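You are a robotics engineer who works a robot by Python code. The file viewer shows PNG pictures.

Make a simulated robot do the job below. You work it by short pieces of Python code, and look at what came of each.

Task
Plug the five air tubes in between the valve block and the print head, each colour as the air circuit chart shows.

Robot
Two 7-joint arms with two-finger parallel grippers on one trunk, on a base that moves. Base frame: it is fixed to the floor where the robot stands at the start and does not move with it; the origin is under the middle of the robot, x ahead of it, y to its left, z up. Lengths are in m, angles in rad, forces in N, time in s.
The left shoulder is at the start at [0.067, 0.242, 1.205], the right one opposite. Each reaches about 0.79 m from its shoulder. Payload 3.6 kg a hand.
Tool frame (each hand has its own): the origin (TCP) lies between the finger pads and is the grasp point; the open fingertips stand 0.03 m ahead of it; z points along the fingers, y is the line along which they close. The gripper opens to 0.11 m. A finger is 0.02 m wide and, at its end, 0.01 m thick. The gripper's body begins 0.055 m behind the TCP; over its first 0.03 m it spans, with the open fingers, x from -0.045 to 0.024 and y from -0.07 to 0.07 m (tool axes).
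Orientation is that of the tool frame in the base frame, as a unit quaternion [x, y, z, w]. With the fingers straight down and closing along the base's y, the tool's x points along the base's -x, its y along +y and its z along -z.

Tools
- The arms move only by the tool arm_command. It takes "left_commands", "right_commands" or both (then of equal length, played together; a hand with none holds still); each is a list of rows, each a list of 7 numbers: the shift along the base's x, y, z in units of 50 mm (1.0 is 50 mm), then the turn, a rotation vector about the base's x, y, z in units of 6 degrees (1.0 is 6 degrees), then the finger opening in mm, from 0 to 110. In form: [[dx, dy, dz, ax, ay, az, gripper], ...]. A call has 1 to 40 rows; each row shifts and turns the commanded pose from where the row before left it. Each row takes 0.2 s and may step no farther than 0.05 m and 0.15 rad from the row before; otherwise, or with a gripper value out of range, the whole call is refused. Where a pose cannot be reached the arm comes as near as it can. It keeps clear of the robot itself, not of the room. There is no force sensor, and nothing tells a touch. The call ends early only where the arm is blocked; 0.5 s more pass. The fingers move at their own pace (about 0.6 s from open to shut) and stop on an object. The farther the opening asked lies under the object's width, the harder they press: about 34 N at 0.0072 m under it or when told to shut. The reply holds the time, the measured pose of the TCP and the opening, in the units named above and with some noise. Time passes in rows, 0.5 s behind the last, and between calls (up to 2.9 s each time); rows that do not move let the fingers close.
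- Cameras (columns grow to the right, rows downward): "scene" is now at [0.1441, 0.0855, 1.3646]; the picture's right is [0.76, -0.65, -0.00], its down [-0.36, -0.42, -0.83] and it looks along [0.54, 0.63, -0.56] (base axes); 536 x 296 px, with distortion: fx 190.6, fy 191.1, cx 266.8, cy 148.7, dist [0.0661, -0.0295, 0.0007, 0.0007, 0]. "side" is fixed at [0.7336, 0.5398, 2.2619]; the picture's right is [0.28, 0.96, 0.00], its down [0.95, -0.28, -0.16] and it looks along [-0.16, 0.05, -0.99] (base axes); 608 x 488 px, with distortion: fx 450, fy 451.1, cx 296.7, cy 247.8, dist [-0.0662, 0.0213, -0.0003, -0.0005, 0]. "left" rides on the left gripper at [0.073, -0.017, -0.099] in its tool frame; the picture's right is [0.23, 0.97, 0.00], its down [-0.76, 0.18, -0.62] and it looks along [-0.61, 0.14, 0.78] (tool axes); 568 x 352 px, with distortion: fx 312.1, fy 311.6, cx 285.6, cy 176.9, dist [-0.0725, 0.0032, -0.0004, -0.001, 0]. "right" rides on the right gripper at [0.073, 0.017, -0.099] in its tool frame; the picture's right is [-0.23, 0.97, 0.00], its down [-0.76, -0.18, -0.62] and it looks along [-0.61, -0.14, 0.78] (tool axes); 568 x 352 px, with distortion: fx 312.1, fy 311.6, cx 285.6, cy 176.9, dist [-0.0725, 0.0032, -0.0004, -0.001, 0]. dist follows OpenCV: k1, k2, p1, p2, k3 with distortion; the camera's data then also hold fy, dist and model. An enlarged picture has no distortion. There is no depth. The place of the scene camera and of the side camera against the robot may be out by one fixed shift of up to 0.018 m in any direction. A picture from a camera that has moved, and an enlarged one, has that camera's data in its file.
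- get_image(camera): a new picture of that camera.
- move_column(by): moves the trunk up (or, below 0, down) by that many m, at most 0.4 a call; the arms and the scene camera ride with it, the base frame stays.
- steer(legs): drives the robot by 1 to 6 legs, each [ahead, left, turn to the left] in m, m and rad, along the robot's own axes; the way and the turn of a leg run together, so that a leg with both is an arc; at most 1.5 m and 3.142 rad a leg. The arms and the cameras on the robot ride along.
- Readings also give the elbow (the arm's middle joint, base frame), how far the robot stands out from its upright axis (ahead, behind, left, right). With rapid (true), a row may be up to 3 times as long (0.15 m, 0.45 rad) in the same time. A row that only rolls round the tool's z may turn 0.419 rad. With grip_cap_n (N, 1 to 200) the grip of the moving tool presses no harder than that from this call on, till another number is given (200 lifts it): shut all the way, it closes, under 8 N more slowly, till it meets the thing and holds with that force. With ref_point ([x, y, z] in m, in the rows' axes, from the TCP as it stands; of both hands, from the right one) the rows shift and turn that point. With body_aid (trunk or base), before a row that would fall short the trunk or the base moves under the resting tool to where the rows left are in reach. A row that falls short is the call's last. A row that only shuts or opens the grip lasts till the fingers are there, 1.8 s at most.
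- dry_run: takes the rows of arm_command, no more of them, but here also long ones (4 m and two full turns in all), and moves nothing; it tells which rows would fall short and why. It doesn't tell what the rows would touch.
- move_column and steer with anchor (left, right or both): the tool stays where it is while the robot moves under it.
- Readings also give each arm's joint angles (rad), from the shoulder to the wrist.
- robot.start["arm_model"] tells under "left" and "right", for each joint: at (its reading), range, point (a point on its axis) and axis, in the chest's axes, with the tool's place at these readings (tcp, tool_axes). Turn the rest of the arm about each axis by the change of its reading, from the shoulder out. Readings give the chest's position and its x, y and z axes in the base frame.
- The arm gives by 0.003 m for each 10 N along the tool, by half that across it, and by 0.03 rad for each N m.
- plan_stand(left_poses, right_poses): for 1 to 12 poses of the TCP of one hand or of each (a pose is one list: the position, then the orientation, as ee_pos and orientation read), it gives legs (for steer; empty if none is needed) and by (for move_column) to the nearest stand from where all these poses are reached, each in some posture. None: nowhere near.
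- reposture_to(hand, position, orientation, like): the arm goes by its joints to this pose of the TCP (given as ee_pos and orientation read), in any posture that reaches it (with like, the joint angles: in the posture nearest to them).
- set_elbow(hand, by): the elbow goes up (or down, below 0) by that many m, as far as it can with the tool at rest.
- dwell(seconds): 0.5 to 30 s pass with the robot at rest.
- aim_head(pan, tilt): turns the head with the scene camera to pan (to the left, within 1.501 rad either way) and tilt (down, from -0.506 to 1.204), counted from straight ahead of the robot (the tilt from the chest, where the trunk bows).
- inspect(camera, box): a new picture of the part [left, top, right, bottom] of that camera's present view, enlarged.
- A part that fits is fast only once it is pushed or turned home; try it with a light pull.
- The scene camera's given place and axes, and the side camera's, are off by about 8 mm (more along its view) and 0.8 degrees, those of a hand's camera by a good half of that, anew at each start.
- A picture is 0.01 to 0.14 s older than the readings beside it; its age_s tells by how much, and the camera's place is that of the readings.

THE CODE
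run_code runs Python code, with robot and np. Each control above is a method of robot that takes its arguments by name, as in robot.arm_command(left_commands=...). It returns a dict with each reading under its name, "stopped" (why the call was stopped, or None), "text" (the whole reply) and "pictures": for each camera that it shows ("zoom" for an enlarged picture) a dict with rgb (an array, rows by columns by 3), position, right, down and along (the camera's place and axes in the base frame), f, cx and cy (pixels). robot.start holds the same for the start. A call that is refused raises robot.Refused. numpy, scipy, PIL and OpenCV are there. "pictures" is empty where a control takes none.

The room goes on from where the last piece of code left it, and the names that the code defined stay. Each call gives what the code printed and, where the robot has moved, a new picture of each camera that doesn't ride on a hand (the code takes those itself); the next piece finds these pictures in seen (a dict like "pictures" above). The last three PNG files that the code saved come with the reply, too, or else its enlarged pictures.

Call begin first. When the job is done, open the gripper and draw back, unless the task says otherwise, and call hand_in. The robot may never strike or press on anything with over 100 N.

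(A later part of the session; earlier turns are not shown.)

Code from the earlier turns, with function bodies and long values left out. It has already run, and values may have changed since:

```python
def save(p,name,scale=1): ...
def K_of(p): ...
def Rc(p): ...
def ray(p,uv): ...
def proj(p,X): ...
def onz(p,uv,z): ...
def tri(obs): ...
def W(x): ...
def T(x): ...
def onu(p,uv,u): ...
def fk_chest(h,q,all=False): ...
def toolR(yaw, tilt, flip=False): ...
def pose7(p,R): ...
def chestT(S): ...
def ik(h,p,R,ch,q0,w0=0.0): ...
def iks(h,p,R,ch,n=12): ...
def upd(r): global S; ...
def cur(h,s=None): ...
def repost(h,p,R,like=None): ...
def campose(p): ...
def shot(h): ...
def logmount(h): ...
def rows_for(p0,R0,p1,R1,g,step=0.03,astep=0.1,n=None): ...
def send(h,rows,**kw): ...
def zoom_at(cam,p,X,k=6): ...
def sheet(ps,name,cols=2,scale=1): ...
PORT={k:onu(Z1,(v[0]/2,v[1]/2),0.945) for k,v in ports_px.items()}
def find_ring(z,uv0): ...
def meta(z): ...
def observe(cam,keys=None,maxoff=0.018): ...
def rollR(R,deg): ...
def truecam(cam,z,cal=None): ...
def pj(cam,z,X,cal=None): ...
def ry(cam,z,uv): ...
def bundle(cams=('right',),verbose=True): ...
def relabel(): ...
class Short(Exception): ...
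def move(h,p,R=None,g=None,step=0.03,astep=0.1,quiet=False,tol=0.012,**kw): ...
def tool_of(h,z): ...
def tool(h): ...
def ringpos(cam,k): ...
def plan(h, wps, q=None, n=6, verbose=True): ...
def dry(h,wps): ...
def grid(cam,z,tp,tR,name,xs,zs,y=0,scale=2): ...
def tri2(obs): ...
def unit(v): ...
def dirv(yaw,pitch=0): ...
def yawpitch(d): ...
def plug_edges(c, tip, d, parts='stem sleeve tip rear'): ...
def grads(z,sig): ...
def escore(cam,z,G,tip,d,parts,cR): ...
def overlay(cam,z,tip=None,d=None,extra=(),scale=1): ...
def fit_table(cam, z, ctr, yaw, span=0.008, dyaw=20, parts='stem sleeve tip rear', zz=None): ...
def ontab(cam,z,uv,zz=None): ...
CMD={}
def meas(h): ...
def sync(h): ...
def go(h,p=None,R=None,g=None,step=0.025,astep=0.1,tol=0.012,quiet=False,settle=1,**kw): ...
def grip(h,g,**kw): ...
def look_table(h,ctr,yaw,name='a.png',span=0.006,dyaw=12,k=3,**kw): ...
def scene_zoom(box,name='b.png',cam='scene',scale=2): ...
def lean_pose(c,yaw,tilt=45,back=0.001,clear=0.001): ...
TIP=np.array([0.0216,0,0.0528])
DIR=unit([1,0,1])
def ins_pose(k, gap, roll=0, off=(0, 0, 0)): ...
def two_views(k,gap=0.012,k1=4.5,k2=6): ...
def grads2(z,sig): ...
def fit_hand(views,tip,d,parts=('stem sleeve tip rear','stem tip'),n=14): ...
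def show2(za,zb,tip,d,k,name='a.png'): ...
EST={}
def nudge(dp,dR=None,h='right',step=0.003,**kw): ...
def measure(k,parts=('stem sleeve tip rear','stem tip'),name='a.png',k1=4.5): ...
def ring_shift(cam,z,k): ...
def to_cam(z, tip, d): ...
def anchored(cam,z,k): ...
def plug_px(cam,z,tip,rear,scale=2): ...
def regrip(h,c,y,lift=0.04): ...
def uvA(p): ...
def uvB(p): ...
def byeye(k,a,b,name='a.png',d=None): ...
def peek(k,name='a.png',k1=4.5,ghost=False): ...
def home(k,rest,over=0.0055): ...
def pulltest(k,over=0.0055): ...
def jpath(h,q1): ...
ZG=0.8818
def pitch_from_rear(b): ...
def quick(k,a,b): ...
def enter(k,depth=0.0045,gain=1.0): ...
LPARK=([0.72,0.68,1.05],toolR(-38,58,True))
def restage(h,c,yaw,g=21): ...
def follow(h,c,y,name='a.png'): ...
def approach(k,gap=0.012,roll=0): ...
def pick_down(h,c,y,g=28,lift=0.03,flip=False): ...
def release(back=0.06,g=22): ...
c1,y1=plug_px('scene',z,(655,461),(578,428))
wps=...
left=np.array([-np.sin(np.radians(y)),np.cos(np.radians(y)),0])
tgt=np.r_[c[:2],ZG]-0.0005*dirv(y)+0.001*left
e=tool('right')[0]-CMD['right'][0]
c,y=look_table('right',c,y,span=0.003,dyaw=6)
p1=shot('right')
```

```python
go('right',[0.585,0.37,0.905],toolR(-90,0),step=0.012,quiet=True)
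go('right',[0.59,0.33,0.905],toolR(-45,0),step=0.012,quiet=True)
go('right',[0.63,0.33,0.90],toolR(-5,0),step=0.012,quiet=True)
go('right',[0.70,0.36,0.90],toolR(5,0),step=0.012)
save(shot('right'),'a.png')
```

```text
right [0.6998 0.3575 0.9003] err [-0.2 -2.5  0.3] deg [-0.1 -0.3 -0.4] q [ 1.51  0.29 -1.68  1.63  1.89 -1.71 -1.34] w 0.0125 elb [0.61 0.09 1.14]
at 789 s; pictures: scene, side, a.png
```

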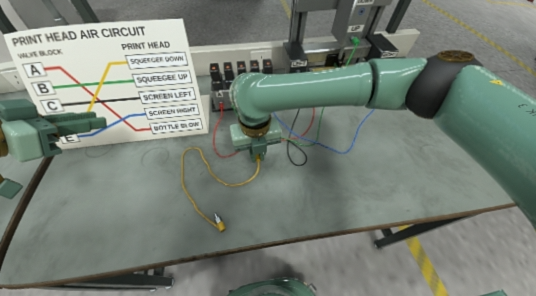

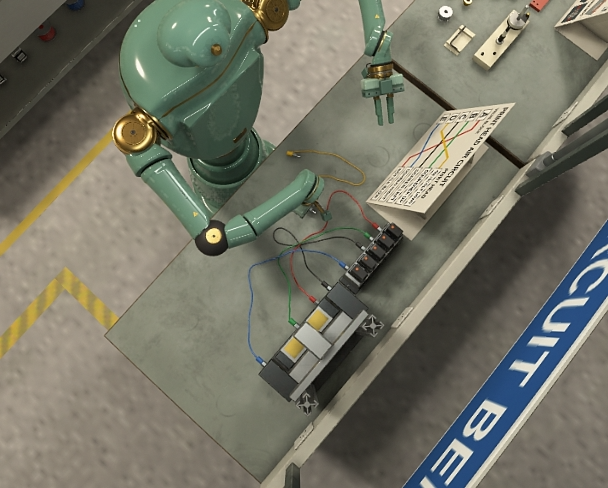

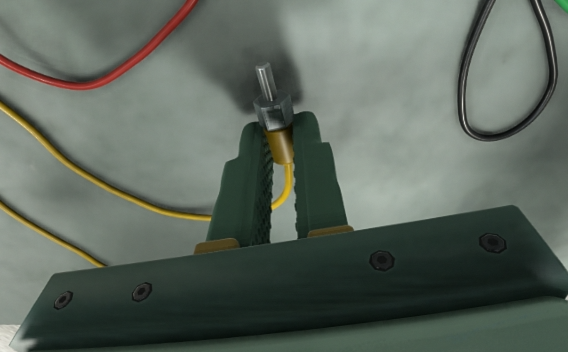

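```python
z=scene_zoom([150,125,310,255],'b.png')
for px in [(470,670),(440,600),(730,260),(690,370),(520,400),(290,170),(220,330)]:
    print(px,ontab('scene',z,np.array(px)/2))
```

```text
(470, 670) [0.4519 0.476  0.8562]
(440, 600) [0.4819 0.4895 0.8562]
(730, 260) [0.6309 0.3253 0.8562]
(690, 370) [0.5706 0.3581 0.8562]
(520, 400) [0.569  0.449  0.8562]
(290, 170) [0.7347 0.5841 0.8562]
(220, 330) [0.6341 0.6108 0.8562]
at 789 s; pictures: b.png
```

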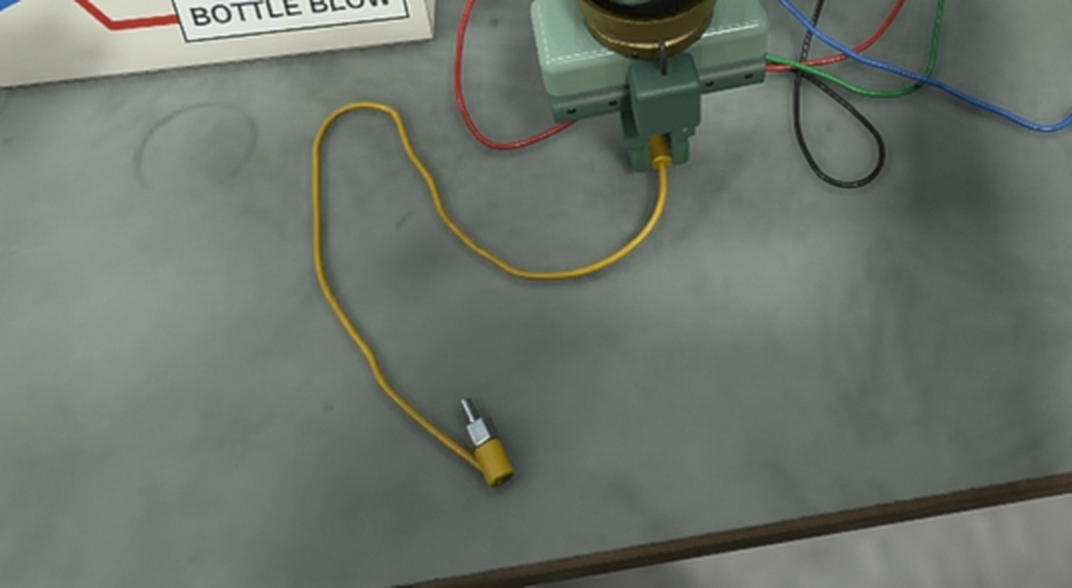

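```python
c,y=restage('right',[0.712,0.365],-5)
```

```text
right [0.7115 0.3631 0.8821] err [-0.5 -1.9  0.3] deg [-0.3 -0.5 -0.1] q [ 1.48  0.25 -1.69  1.54  1.85 -1.67 -1.23] w 0.0125 elb [0.61 0.1  1.13]
right grip 0.0212
right [0.6942 0.3644 0.8813] err [-2.7 -1.9  0.5] deg [-0.1 -0.5 -0.2] q [ 1.46  0.21 -1.97  1.95  1.07 -1.96 -0.45] w 0.0212 elb [0.61 0.11 1.11]
plug [0.7146 0.3595 0.8562] -52.4 score 0.336
at 795 s; pictures: scene, side, a.png
```

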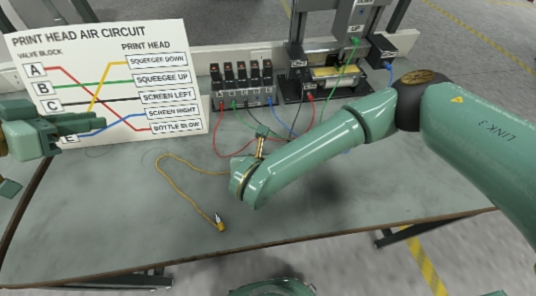

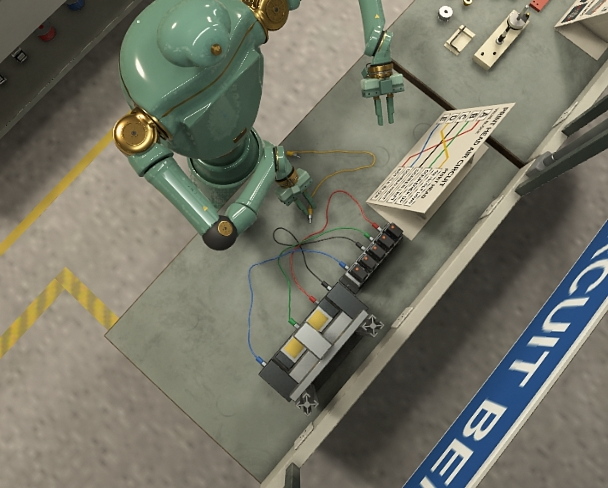

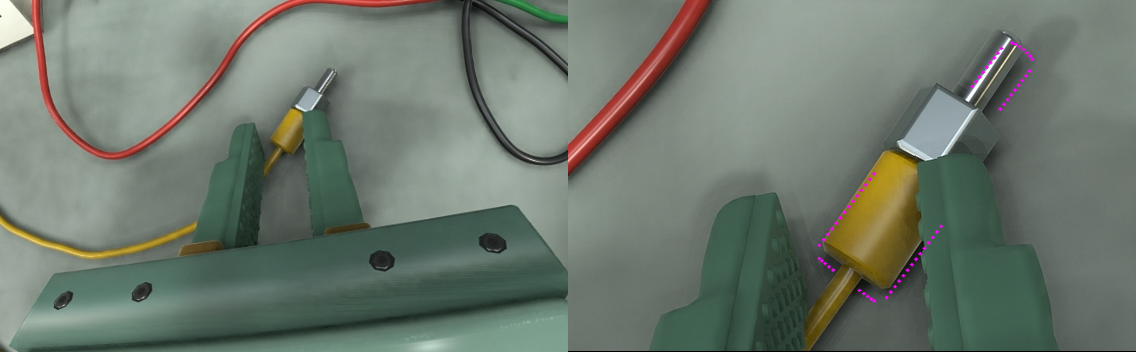

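```python
c=c+[0.0012,0.001,0]
dry('right',[lean_pose(c,-48,45,clear=0.003),lean_pose(c,-60,45,clear=0.003)])
c,y=follow('right',c,-48)
```

```text
every row is in reach
plug [0.7183 0.3582 0.8562] -52.3 score 0.316
at 798 s; pictures: scene, side, a.png
```

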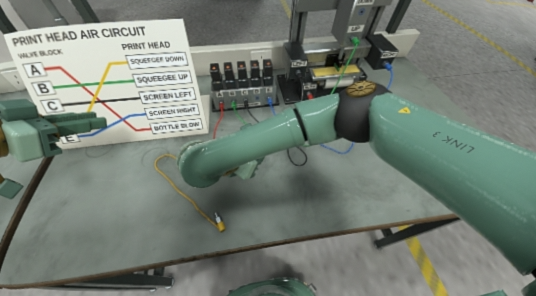

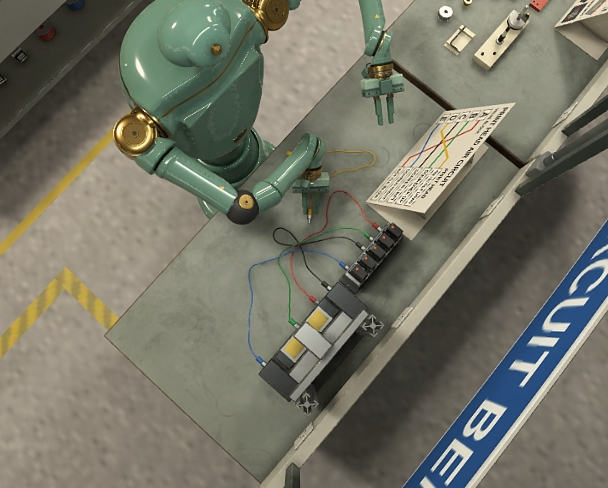

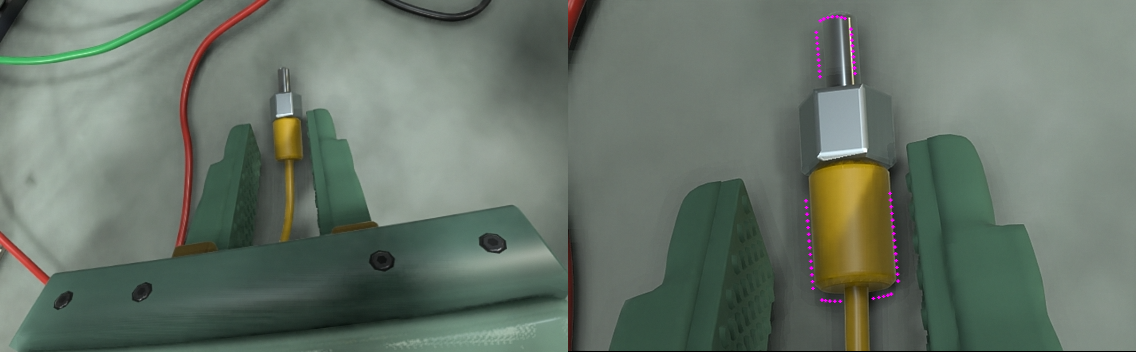

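```python
c=c+0.0008*dirv(y)
regrip('right',c,y,lift=0.05)
dry('right',[([0.76,0.35,0.95],toolR(-15,45)),ins_pose('D',0.04,0),ins_pose('D',-0.02,0)])
p=shot('right');tp,tR=tool('right')
z=zoom_at('right',p,tp+tR@TIP-0.022*(tR@DIR),k=3)
sheet([p,overlay('right',z,tp+tR@TIP,tR@DIR)],'a.png')
```

```text
right [0.7083 0.3692 0.8786] err [-2.2 -1.4  0.3] deg [-0.2 -0.1  0.2] q [ 1.43 -0.09 -1.89  1.44  1.81 -2.44  0.3 ] w 0.0252 elb [0.61 0.2  1.11]
right grip 0.0116
right [0.7085 0.3685 0.9274] err [-2.  -2.2 -0.9] deg [-0.1  0.   0.1] q [ 1.6  -0.09 -1.92  1.52  1.98 -2.43  0.35] w 0.0116 elb [0.62 0.2  1.16]
every row is in reach
at 801 s; pictures: scene, side, a.png
```

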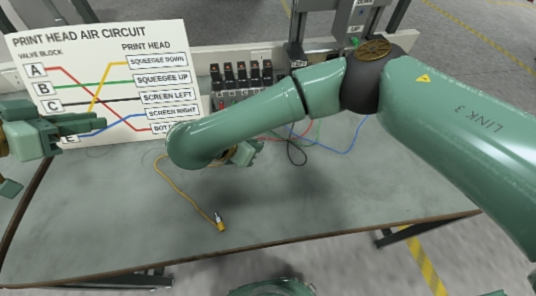

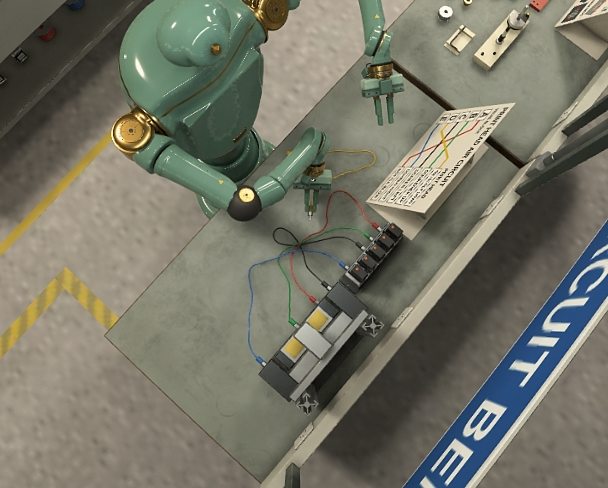

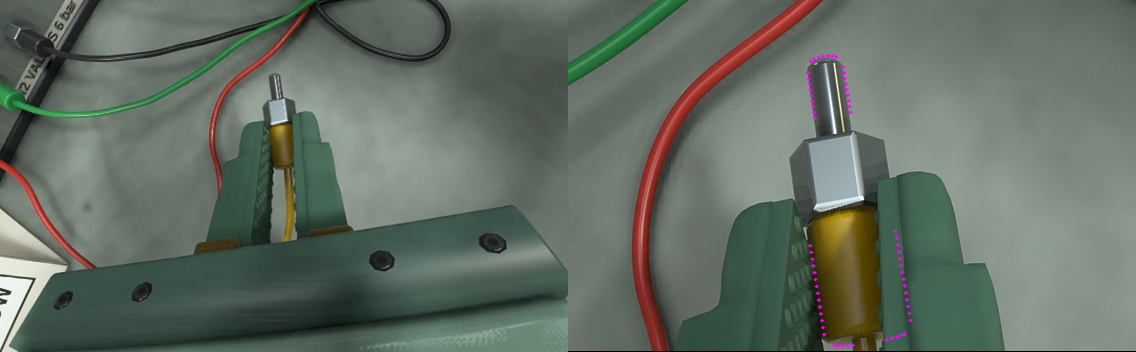

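```python
go('right',[0.77,0.35,0.95],toolR(-20,45),step=0.012,astep=0.08,quiet=True)
go('right',*ins_pose('D',0.07,0,off=(0,0,0.02)),step=0.012,quiet=True)
go('right',*ins_pose('D',0.04,0),step=0.008)
sync('left')
viaD=([0.74,0.60,1.03],toolR(-45,60,True));obsD=([0.775,0.51,0.995],toolR(-52,57,True))
dry('left',[viaD,obsD])
save(shot('right'),'a.png')
```

```text
right [0.832  0.3253 0.9162] err [-1.6 -3.3 -1.4] deg [-0.2 -0.4 -0.1] q [ 1.46  0.36 -1.75  1.65  0.92 -1.46 -1.14] w 0.0116 elb [0.6  0.06 1.12]
every row is in reach
at 806 s; pictures: scene, side, a.png
```

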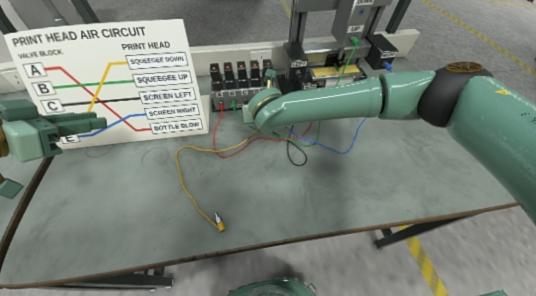

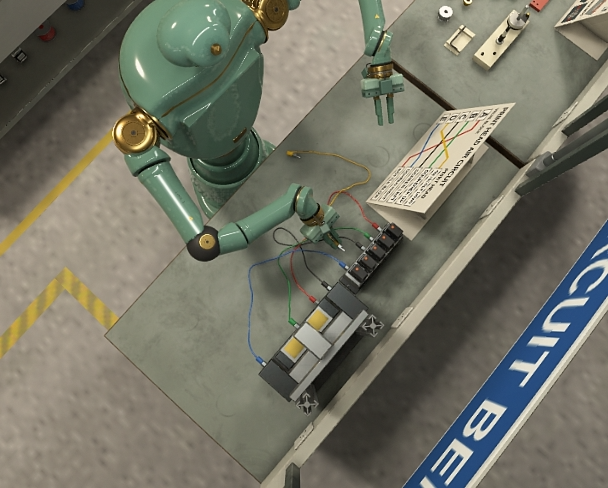

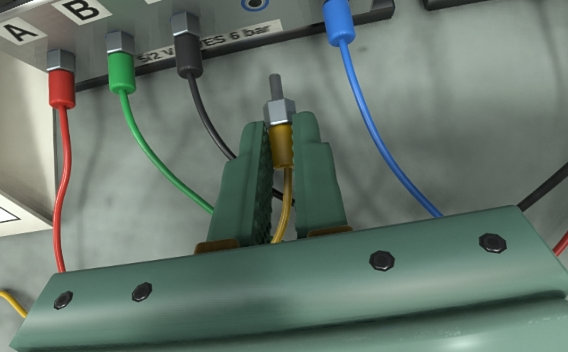

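```python
go('left',*viaD,quiet=True);go('left',*obsD,step=0.015)
k='D';sync('right');approach(k,0.009,0)
```

```text
left [0.7748 0.5095 0.9924] err [-0.2 -0.5 -2.6] deg [-0.  -0.1 -0.1] q [ 0.94  0.85 -0.96  1.98  1.31 -0.87  0.28] w 0.0203 elb [0.49 0.85 1.06]
right [0.8644 0.3291 0.9197] err [-0.2  0.5  2.1] deg [ 0.1 -0.  -0.1] q [ 1.48  0.32 -1.73  1.5   0.94 -1.36 -1.26] w 0.0116 elb [0.61 0.08 1.13]
nominal [-9.   0.8  2.1]
at 812 s; pictures: scene, side, a.png, b.png
```

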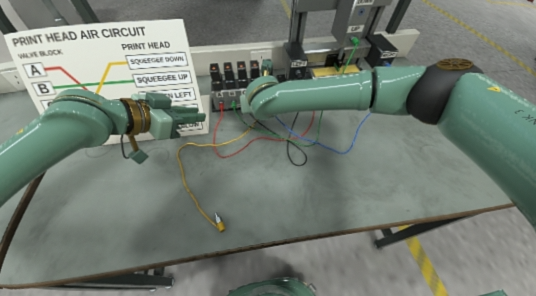

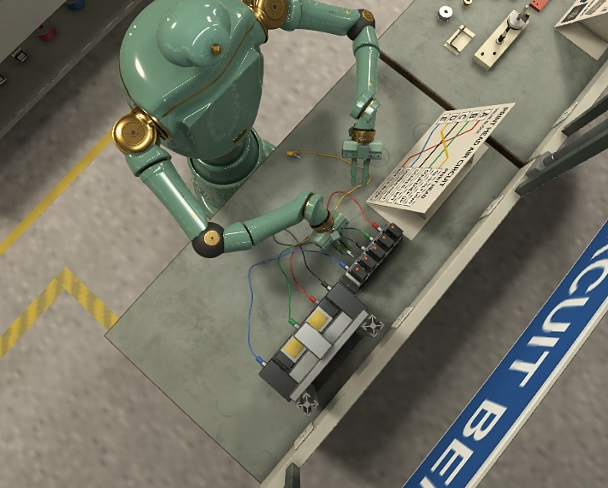

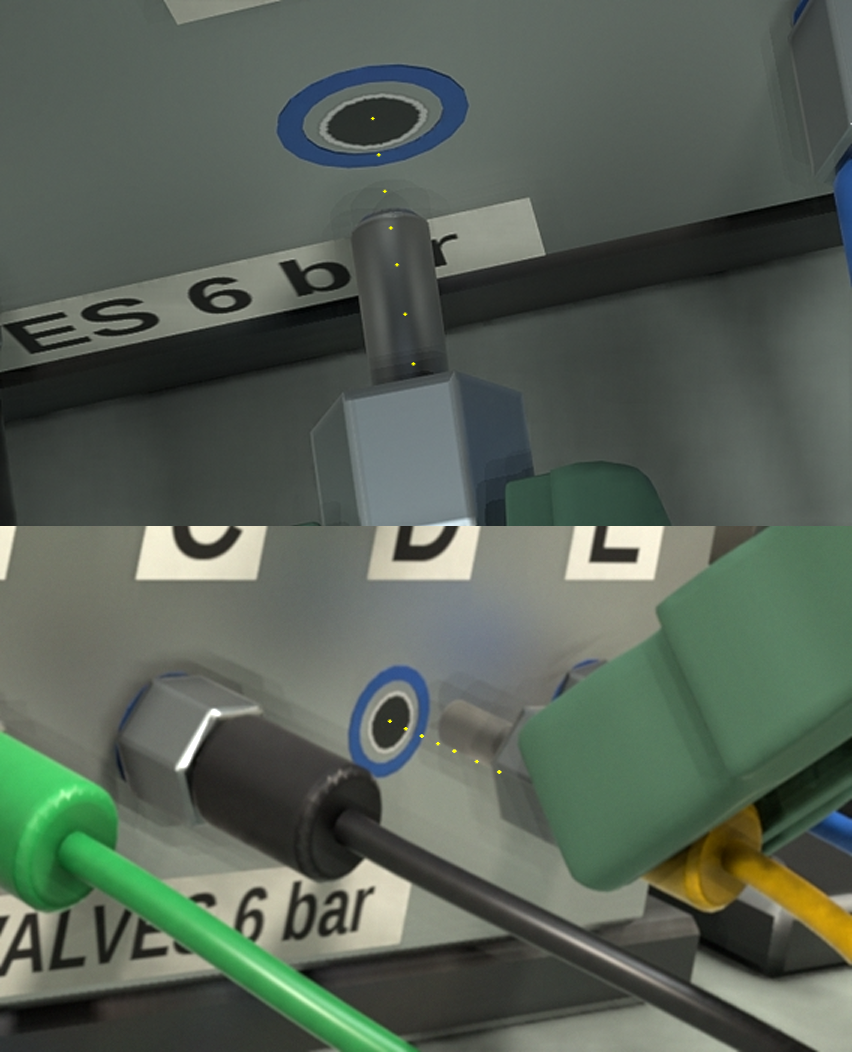

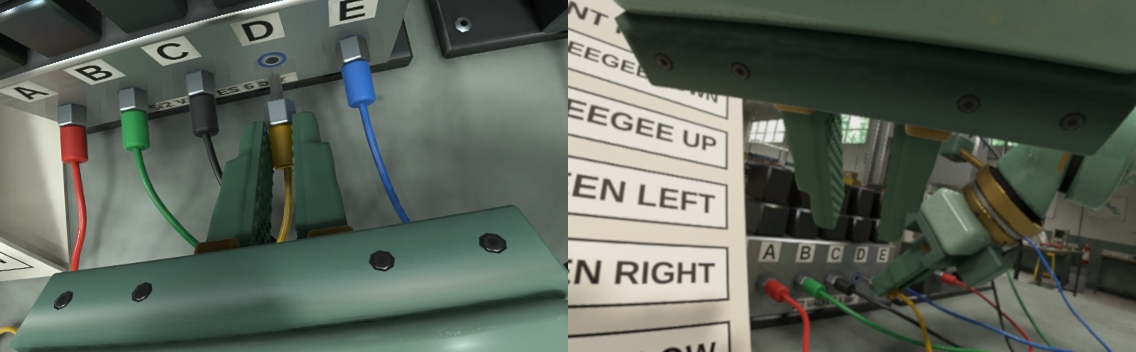

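```python
quick(k,(389,222),(450,721))
nudge(PORT[k]-[0.0028,0,0]-EST['tip'],step=0.002);peek(k)
```

```text
tip-port mm [-10.11  -0.33   3.23] [0. 0.]
right [0.8736 0.3288 0.9157] err [ 1.7 -0.2  1.4] deg [ 0.1  0.1 -0.1] q [ 1.48  0.3  -1.73  1.45  0.93 -1.32 -1.29] w 0.0116 elb [0.61 0.08 1.12]
at 813 s; pictures: scene, side, a.png
```

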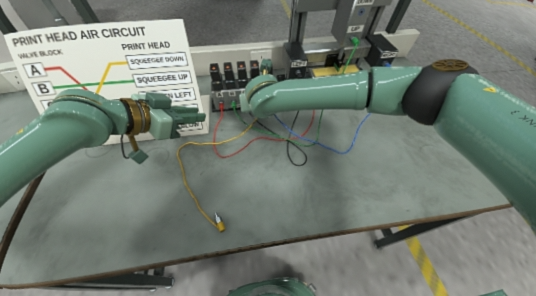

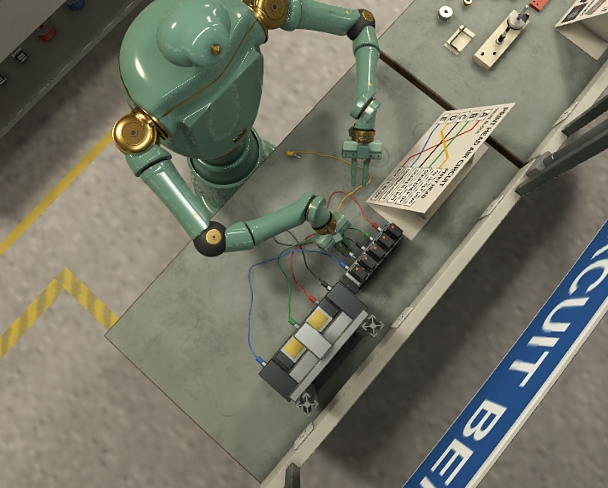

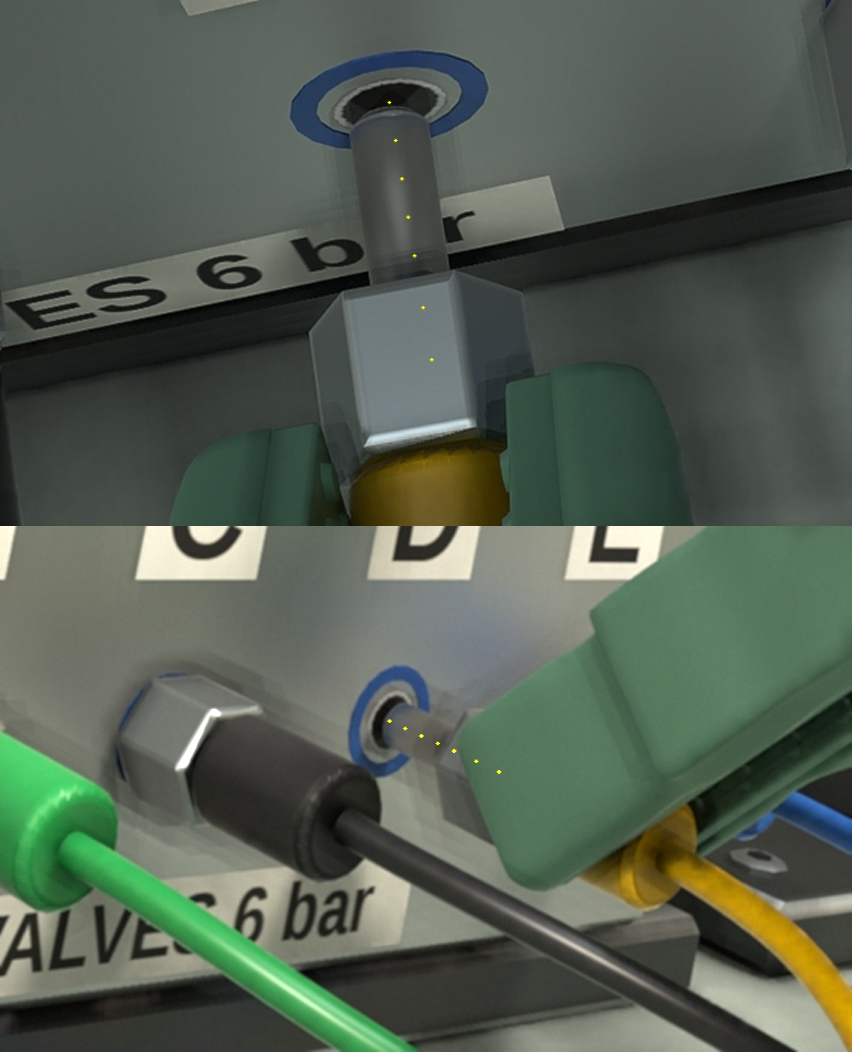

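```python
quick(k,(389,120),(394,724));enter(k,gain=0.85)
```

```text
tip-port mm [-1.29  0.26 -0.05] [0.07 0.07]
right [0.8727 0.3293 0.9163] err [0.8 0.6 2. ] deg [ 0.1  0.  -0.1] q [ 1.48  0.3  -1.73  1.45  0.93 -1.33 -1.29] w 0.0116 elb [0.61 0.08 1.12]
right [0.8798 0.3287 0.9163] err [ 2.1 -0.   1.9] deg [ 0.1  0.  -0.3] q [ 1.47  0.29 -1.73  1.42  0.93 -1.31 -1.3 ] w 0.0116 elb [0.61 0.09 1.13]
at 815 s; pictures: scene, side, a.png
```

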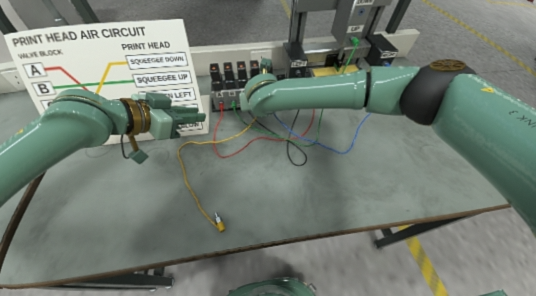

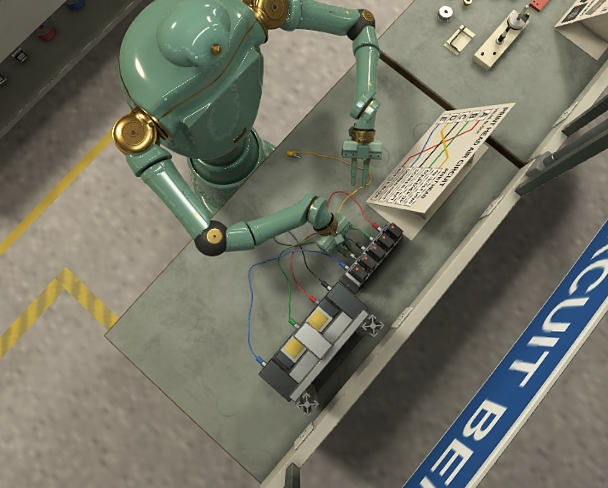

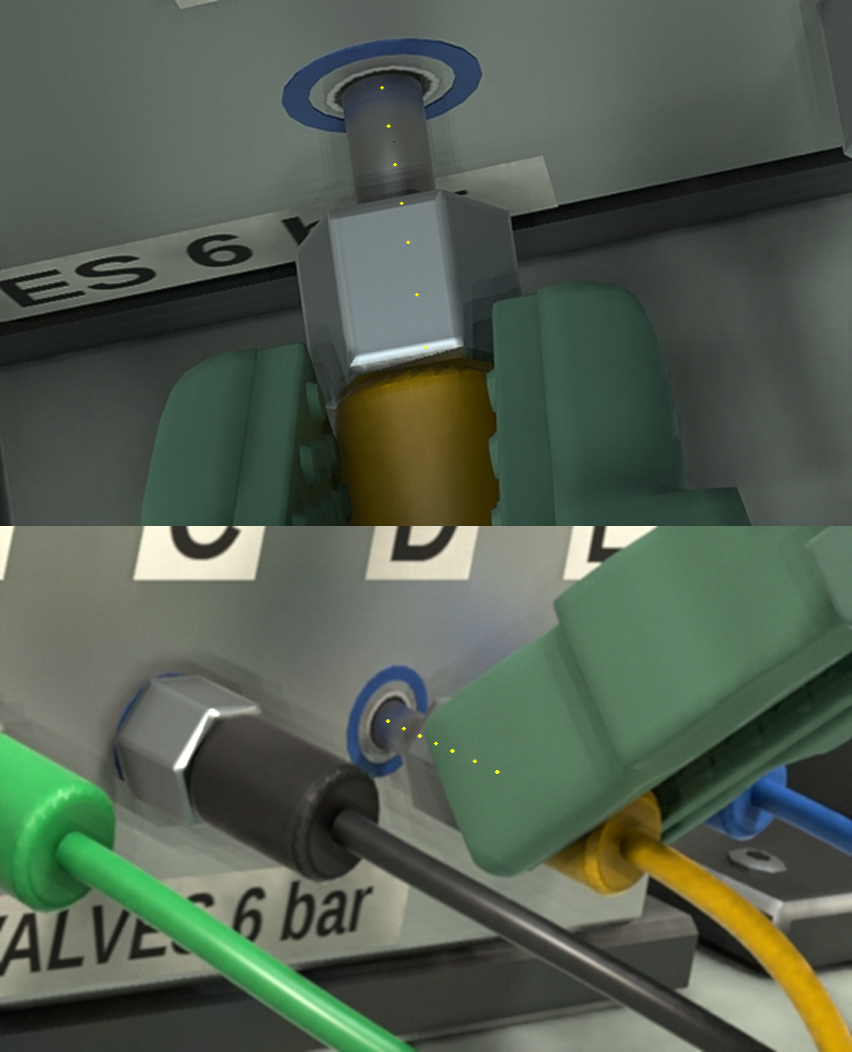

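```python
home(k,0.0098,0.006)
```

```text
right [0.884  0.3295 0.9164] err [-3.5  0.8  2. ] deg [ 0.   0.1 -0.2] q [ 1.48  0.28 -1.73  1.38  0.94 -1.28 -1.33] w 0.0116 elb [0.61 0.09 1.13]
right [0.8896 0.3287 0.9154] err [-3.9  0.   1. ] deg [ 0.   0.2 -0.2] q [ 1.48  0.27 -1.73  1.36  0.95 -1.27 -1.35] w 0.0116 elb [0.61 0.09 1.13]
weak ring in left 0.015263611450791359
at 818 s; pictures: scene, side, a.png
```

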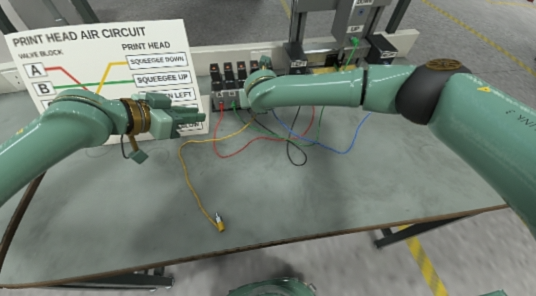

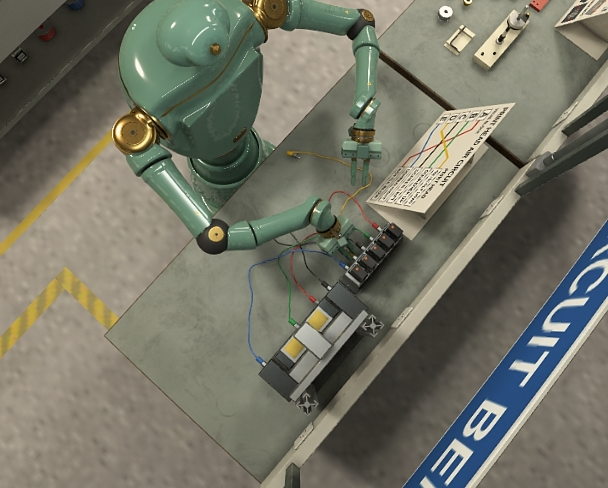

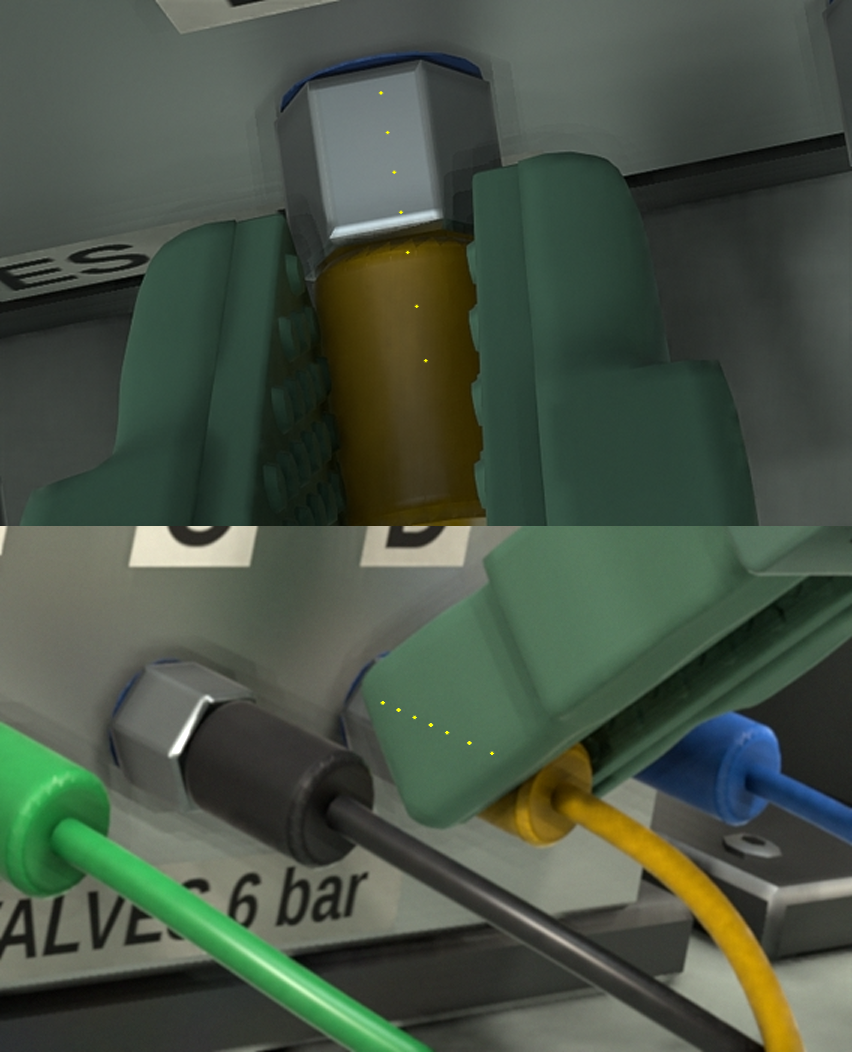

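```python
nudge([0.0015,0,0],step=0.001);pulltest(k,0.006)
```

```text
right [0.8901 0.3287 0.9154] err [-4.9 -0.   1. ] deg [-0.1  0.3 -0.1] q [ 1.48  0.27 -1.73  1.35  0.95 -1.26 -1.36] w 0.0116 elb [0.61 0.1  1.13]
right [0.8904 0.3287 0.9164] err [1.5 0.  2. ] deg [ 0.1 -0.1 -0.2] q [ 1.48  0.27 -1.73  1.36  0.94 -1.27 -1.35] w 0.0116 elb [0.61 0.09 1.13]
right [0.8896 0.329  0.915 ] err [3.4 0.3 0.6] deg [ 0.1 -0.3 -0.2] q [ 1.47  0.28 -1.73  1.37  0.92 -1.27 -1.34] w 0.0116 elb [0.61 0.09 1.13]
weak ring in left 0.007255088537931442
at 821 s; pictures: scene, side, b.png
```

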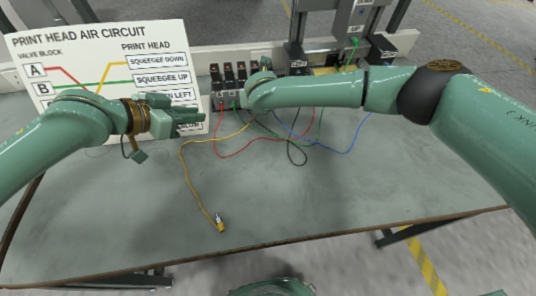

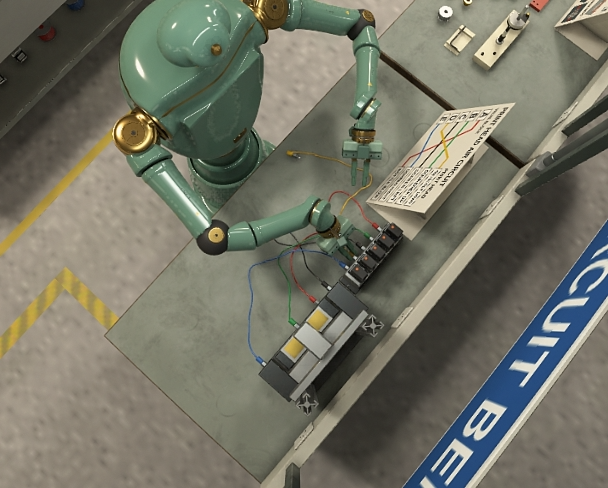

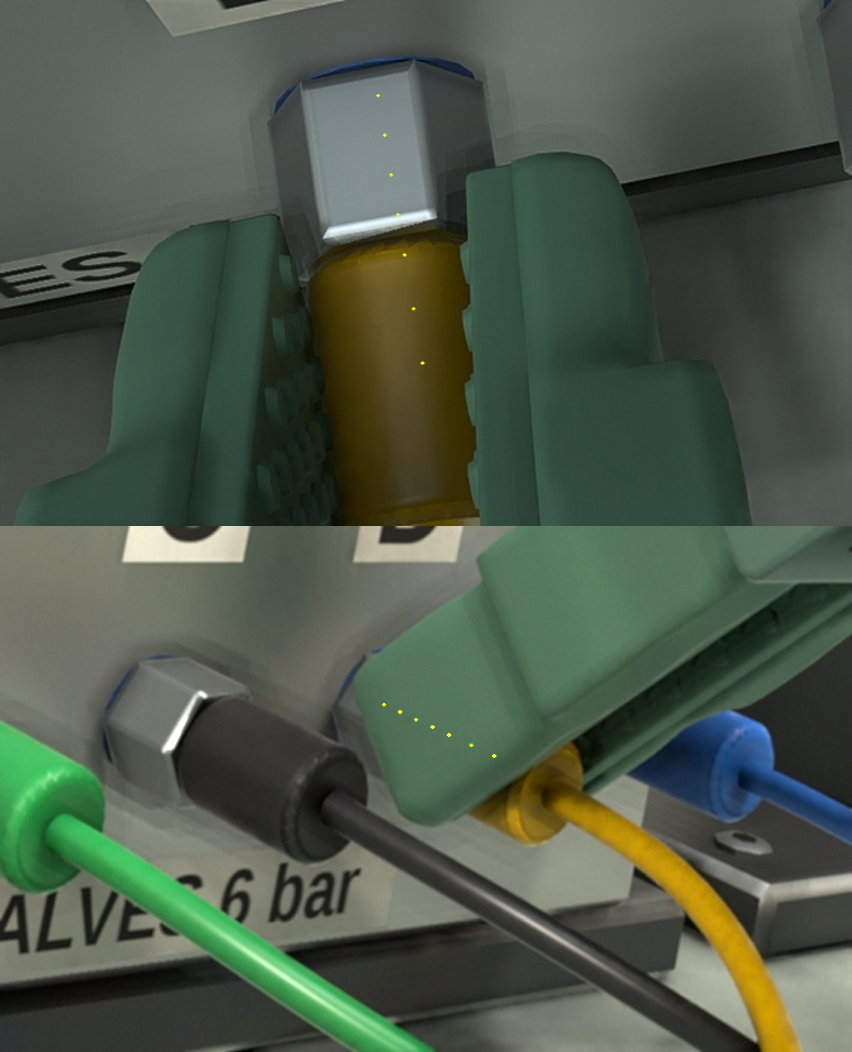

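```python
release(g=22)
sheet([shot('right'),shot('left')['rgb'][::-1,::-1]],'a.png')
sync('left');go('left',*viaD,quiet=True);go('left',*LPARK)
go('right',[0.72,0.22,1.02],toolR(-10,15),step=0.02)
z=scene_zoom([150,125,310,255],'b.png')
```

```text
right grip 0.0219
right [0.8488 0.3317 0.9785] err [2.6 2.9 1.7] deg [ 0.1  0.  -0.3] q [ 1.57  0.36 -1.68  1.65  1.08 -1.52 -1.21] w 0.0219 elb [0.61 0.07 1.16]
left [0.7187 0.6787 1.0526] err [-1.3 -1.3  2.6] deg [-0.2 -0.1 -0.1] q [ 0.77  1.51 -0.8   2.22  1.49 -0.54  0.23] w 0.0203 elb [0.35 0.94 1.18]
right [0.7217 0.2259 1.0213] err [1.7 5.9 1.3] deg [ 0.1  0.2 -0.2] q [ 1.79  0.71 -1.66  2.01  1.91 -1.79 -1.1 ] w 0.0219 elb [ 0.56 -0.03  1.22]
at 832 s; pictures: scene, side, a.png, b.png
```

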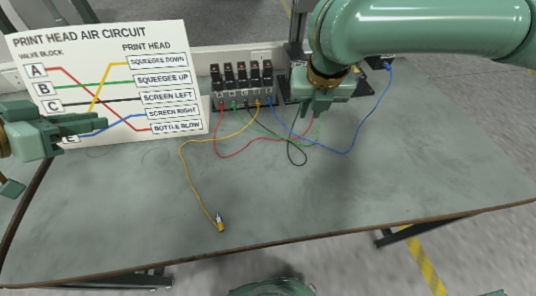

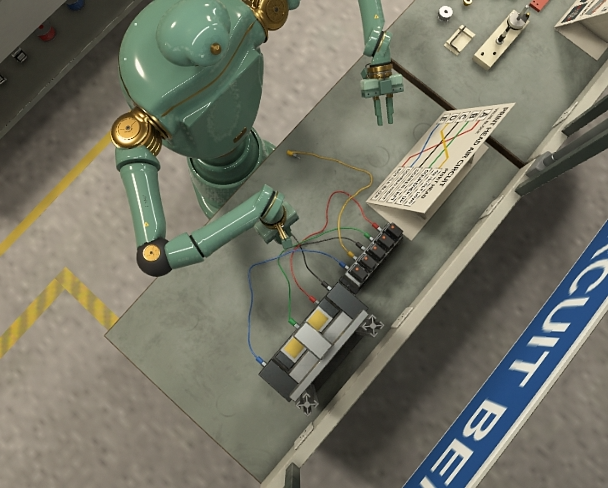

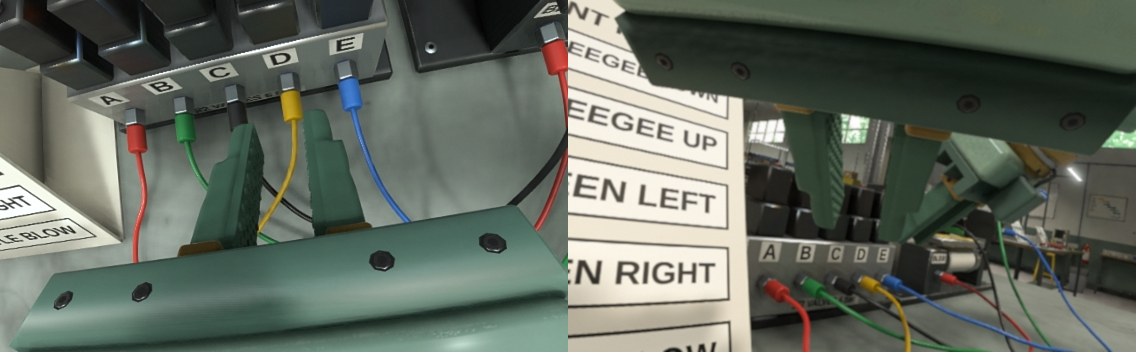

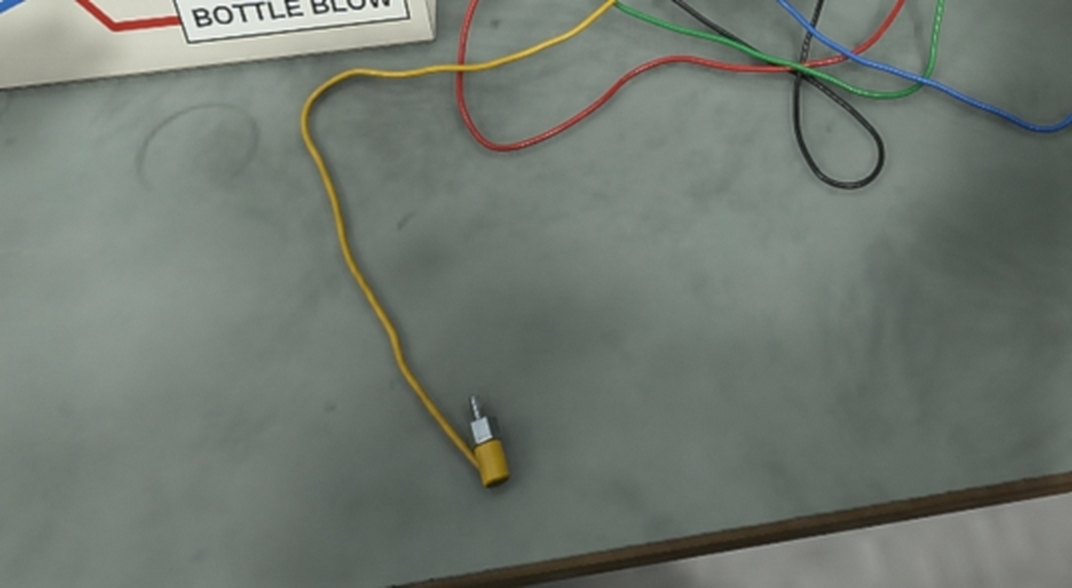

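```python
c,y=plug_px('scene',z,(473,397),(495,480))
for px in [(470,455),(440,418),(405,368),(385,320),(350,260),(330,190),(305,120)]:
    print(px,ontab('scene',z,np.array(px)/2))
sync('right')
wps=[([0.62,0.40,0.99],toolR(-10,0)),([c[0]+0.02,c[1],0.94],toolR(y,0))]
plan('right',wps);dry('right',wps)
```

```text
sleeve [0.5397 0.4657 0.8562] yaw 13.5 len 0.045
(470, 455) [0.5451 0.4759 0.8562]
(440, 418) [0.5664 0.4912 0.8562]
(405, 368) [0.5964 0.5102 0.8562]
(385, 320) [0.6259 0.5221 0.8562]
(350, 260) [0.6666 0.544  0.8562]
(330, 190) [0.7168 0.5594 0.8562]
(305, 120) [0.7732 0.5798 0.8562]
[0.62 0.4  0.99] q [ 1.72  0.21 -1.66  1.89  2.12 -1.79 -0.73] margin 0.5 err 0.0 elb [0.62 0.11 1.21] wr [0.62 0.4  1.18]
[0.5597 0.4657 0.94  ] q [ 1.57 -0.03 -1.7   1.84  1.97 -1.79 -0.94] margin 0.38 err 0.0 elb [0.62 0.18 1.16] wr [0.56 0.47 1.13]
every row is in reach
at 832 s; pictures: scene, side
```

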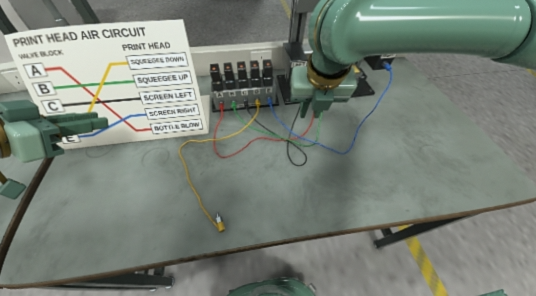

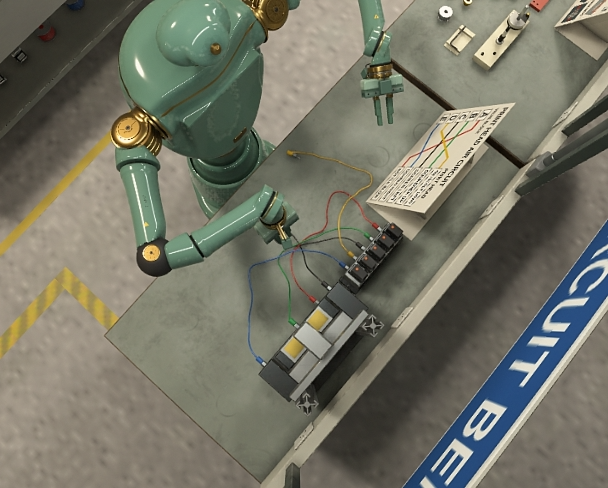

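```python
go('right',*wps[0],g=50,quiet=True);go('right',*wps[1],step=0.015)
upd(robot.dwell(seconds=0.5))
c,y=look_table('right',c,y,span=0.008,dyaw=12,k=2.2)
pR=shot('right')
```

```text
right [0.56   0.4644 0.9414] err [ 0.3 -1.3  1.4] deg [0.2 0.  0. ] q [ 1.62 -0.02 -1.74  1.86  1.97 -1.72 -0.96] w 0.0498 elb [0.62 0.18 1.17]
plug [0.5395 0.466  0.8562] 13.7 score 0.445
at 837 s; pictures: scene, side, a.png
```

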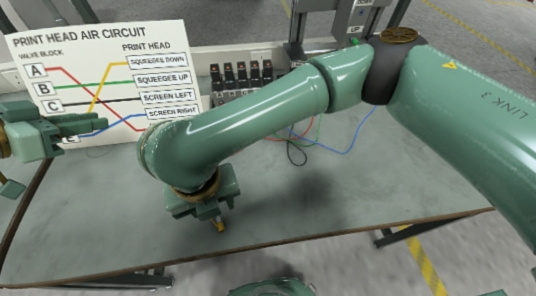

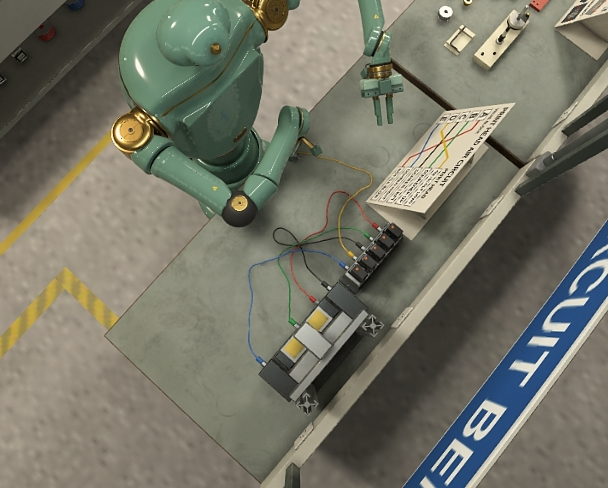

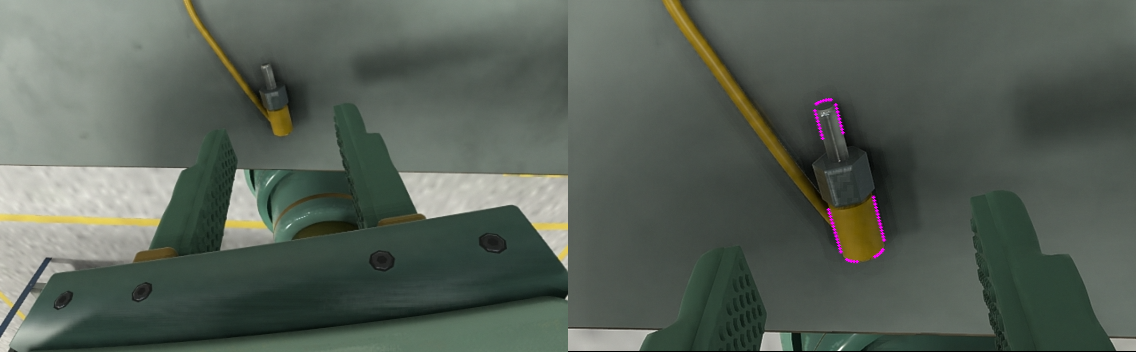

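```python
left=np.array([-np.sin(np.radians(y)),np.cos(np.radians(y)),0]);d=dirv(y);rear=c-0.0105*d
for px in [(266,116),(255,100),(240,80),(220,52),(200,27),(190,10)]:
    q=ontab('right',pR,np.array(px));print(px,q,'along',round(np.dot(q-rear,d)*1000,1),'lat',round(np.dot(q-rear,left)*1000,1))
```

```text
(266, 116) [0.5404 0.4749 0.8562] along 13.5 lat 8.4
(255, 100) [0.5517 0.4816 0.8562] along 26.0 lat 12.3
(240, 80) [0.5648 0.4902 0.8562] along 40.7 lat 17.5
(220, 52) [0.5816 0.5006 0.8562] along 59.6 lat 23.6
(200, 27) [0.5954 0.5103 0.8562] along 75.3 lat 29.8
(190, 10) [0.6043 0.5145 0.8562] along 84.9 lat 31.8
at 837 s; pictures: none, as the robot has not moved
```

```python
def fpose(along,lat,yy,z=ZG,dy=8):
    d=dirv(yy);l=np.array([-d[1],d[0],0]);f=rear+along*d+lat*l
    d2=dirv(yy+dy);l2=np.array([-d2[1],d2[0],0]);p=f-0.030*l2;p[2]=z
    return p,toolR(yy+dy,0)
y0=y
go('right',*fpose(0.064,0.0115,y0,0.90),step=0.01)
e=tool('right')[0]-CMD['right'][0];e[2]=0
p,R=fpose(0.064,0.0115,y0,ZG+0.0005);go('right',p-0.6*e,R,step=0.006)
p1=shot('right')
p,R=fpose(0.048,0.0105,y0,ZG+0.0005);go('right',p-0.6*e,R,step=0.004)
sheet([p1,shot('right')],'a.png')
z=scene_zoom([170,170,270,250],'b.png')
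```

```text
right [0.5993 0.4581 0.8997] err [-0.5 -3.9 -0.3] deg [ 0.   0.3 -0. ] q [ 1.5   0.01 -1.74  1.71  1.87 -1.72 -1.27] w 0.0498 elb [0.62 0.17 1.14]
right [0.601  0.4612 0.8837] err [ 0.5 -3.2  1.4] deg [-0.   0.2 -0.1] q [ 1.46  0.   -1.75  1.67  1.83 -1.7  -1.29] w 0.0498 elb [0.61 0.18 1.12]
right [0.5848 0.4563 0.8821] err [-0.3 -3.4 -0.2] deg [ 0.   0.2 -0. ] q [ 1.47  0.01 -1.77  1.74  1.82 -1.7  -1.24] w 0.0498 elb [0.61 0.18 1.13]
at 841 s; pictures: scene, side, a.png, b.png
```

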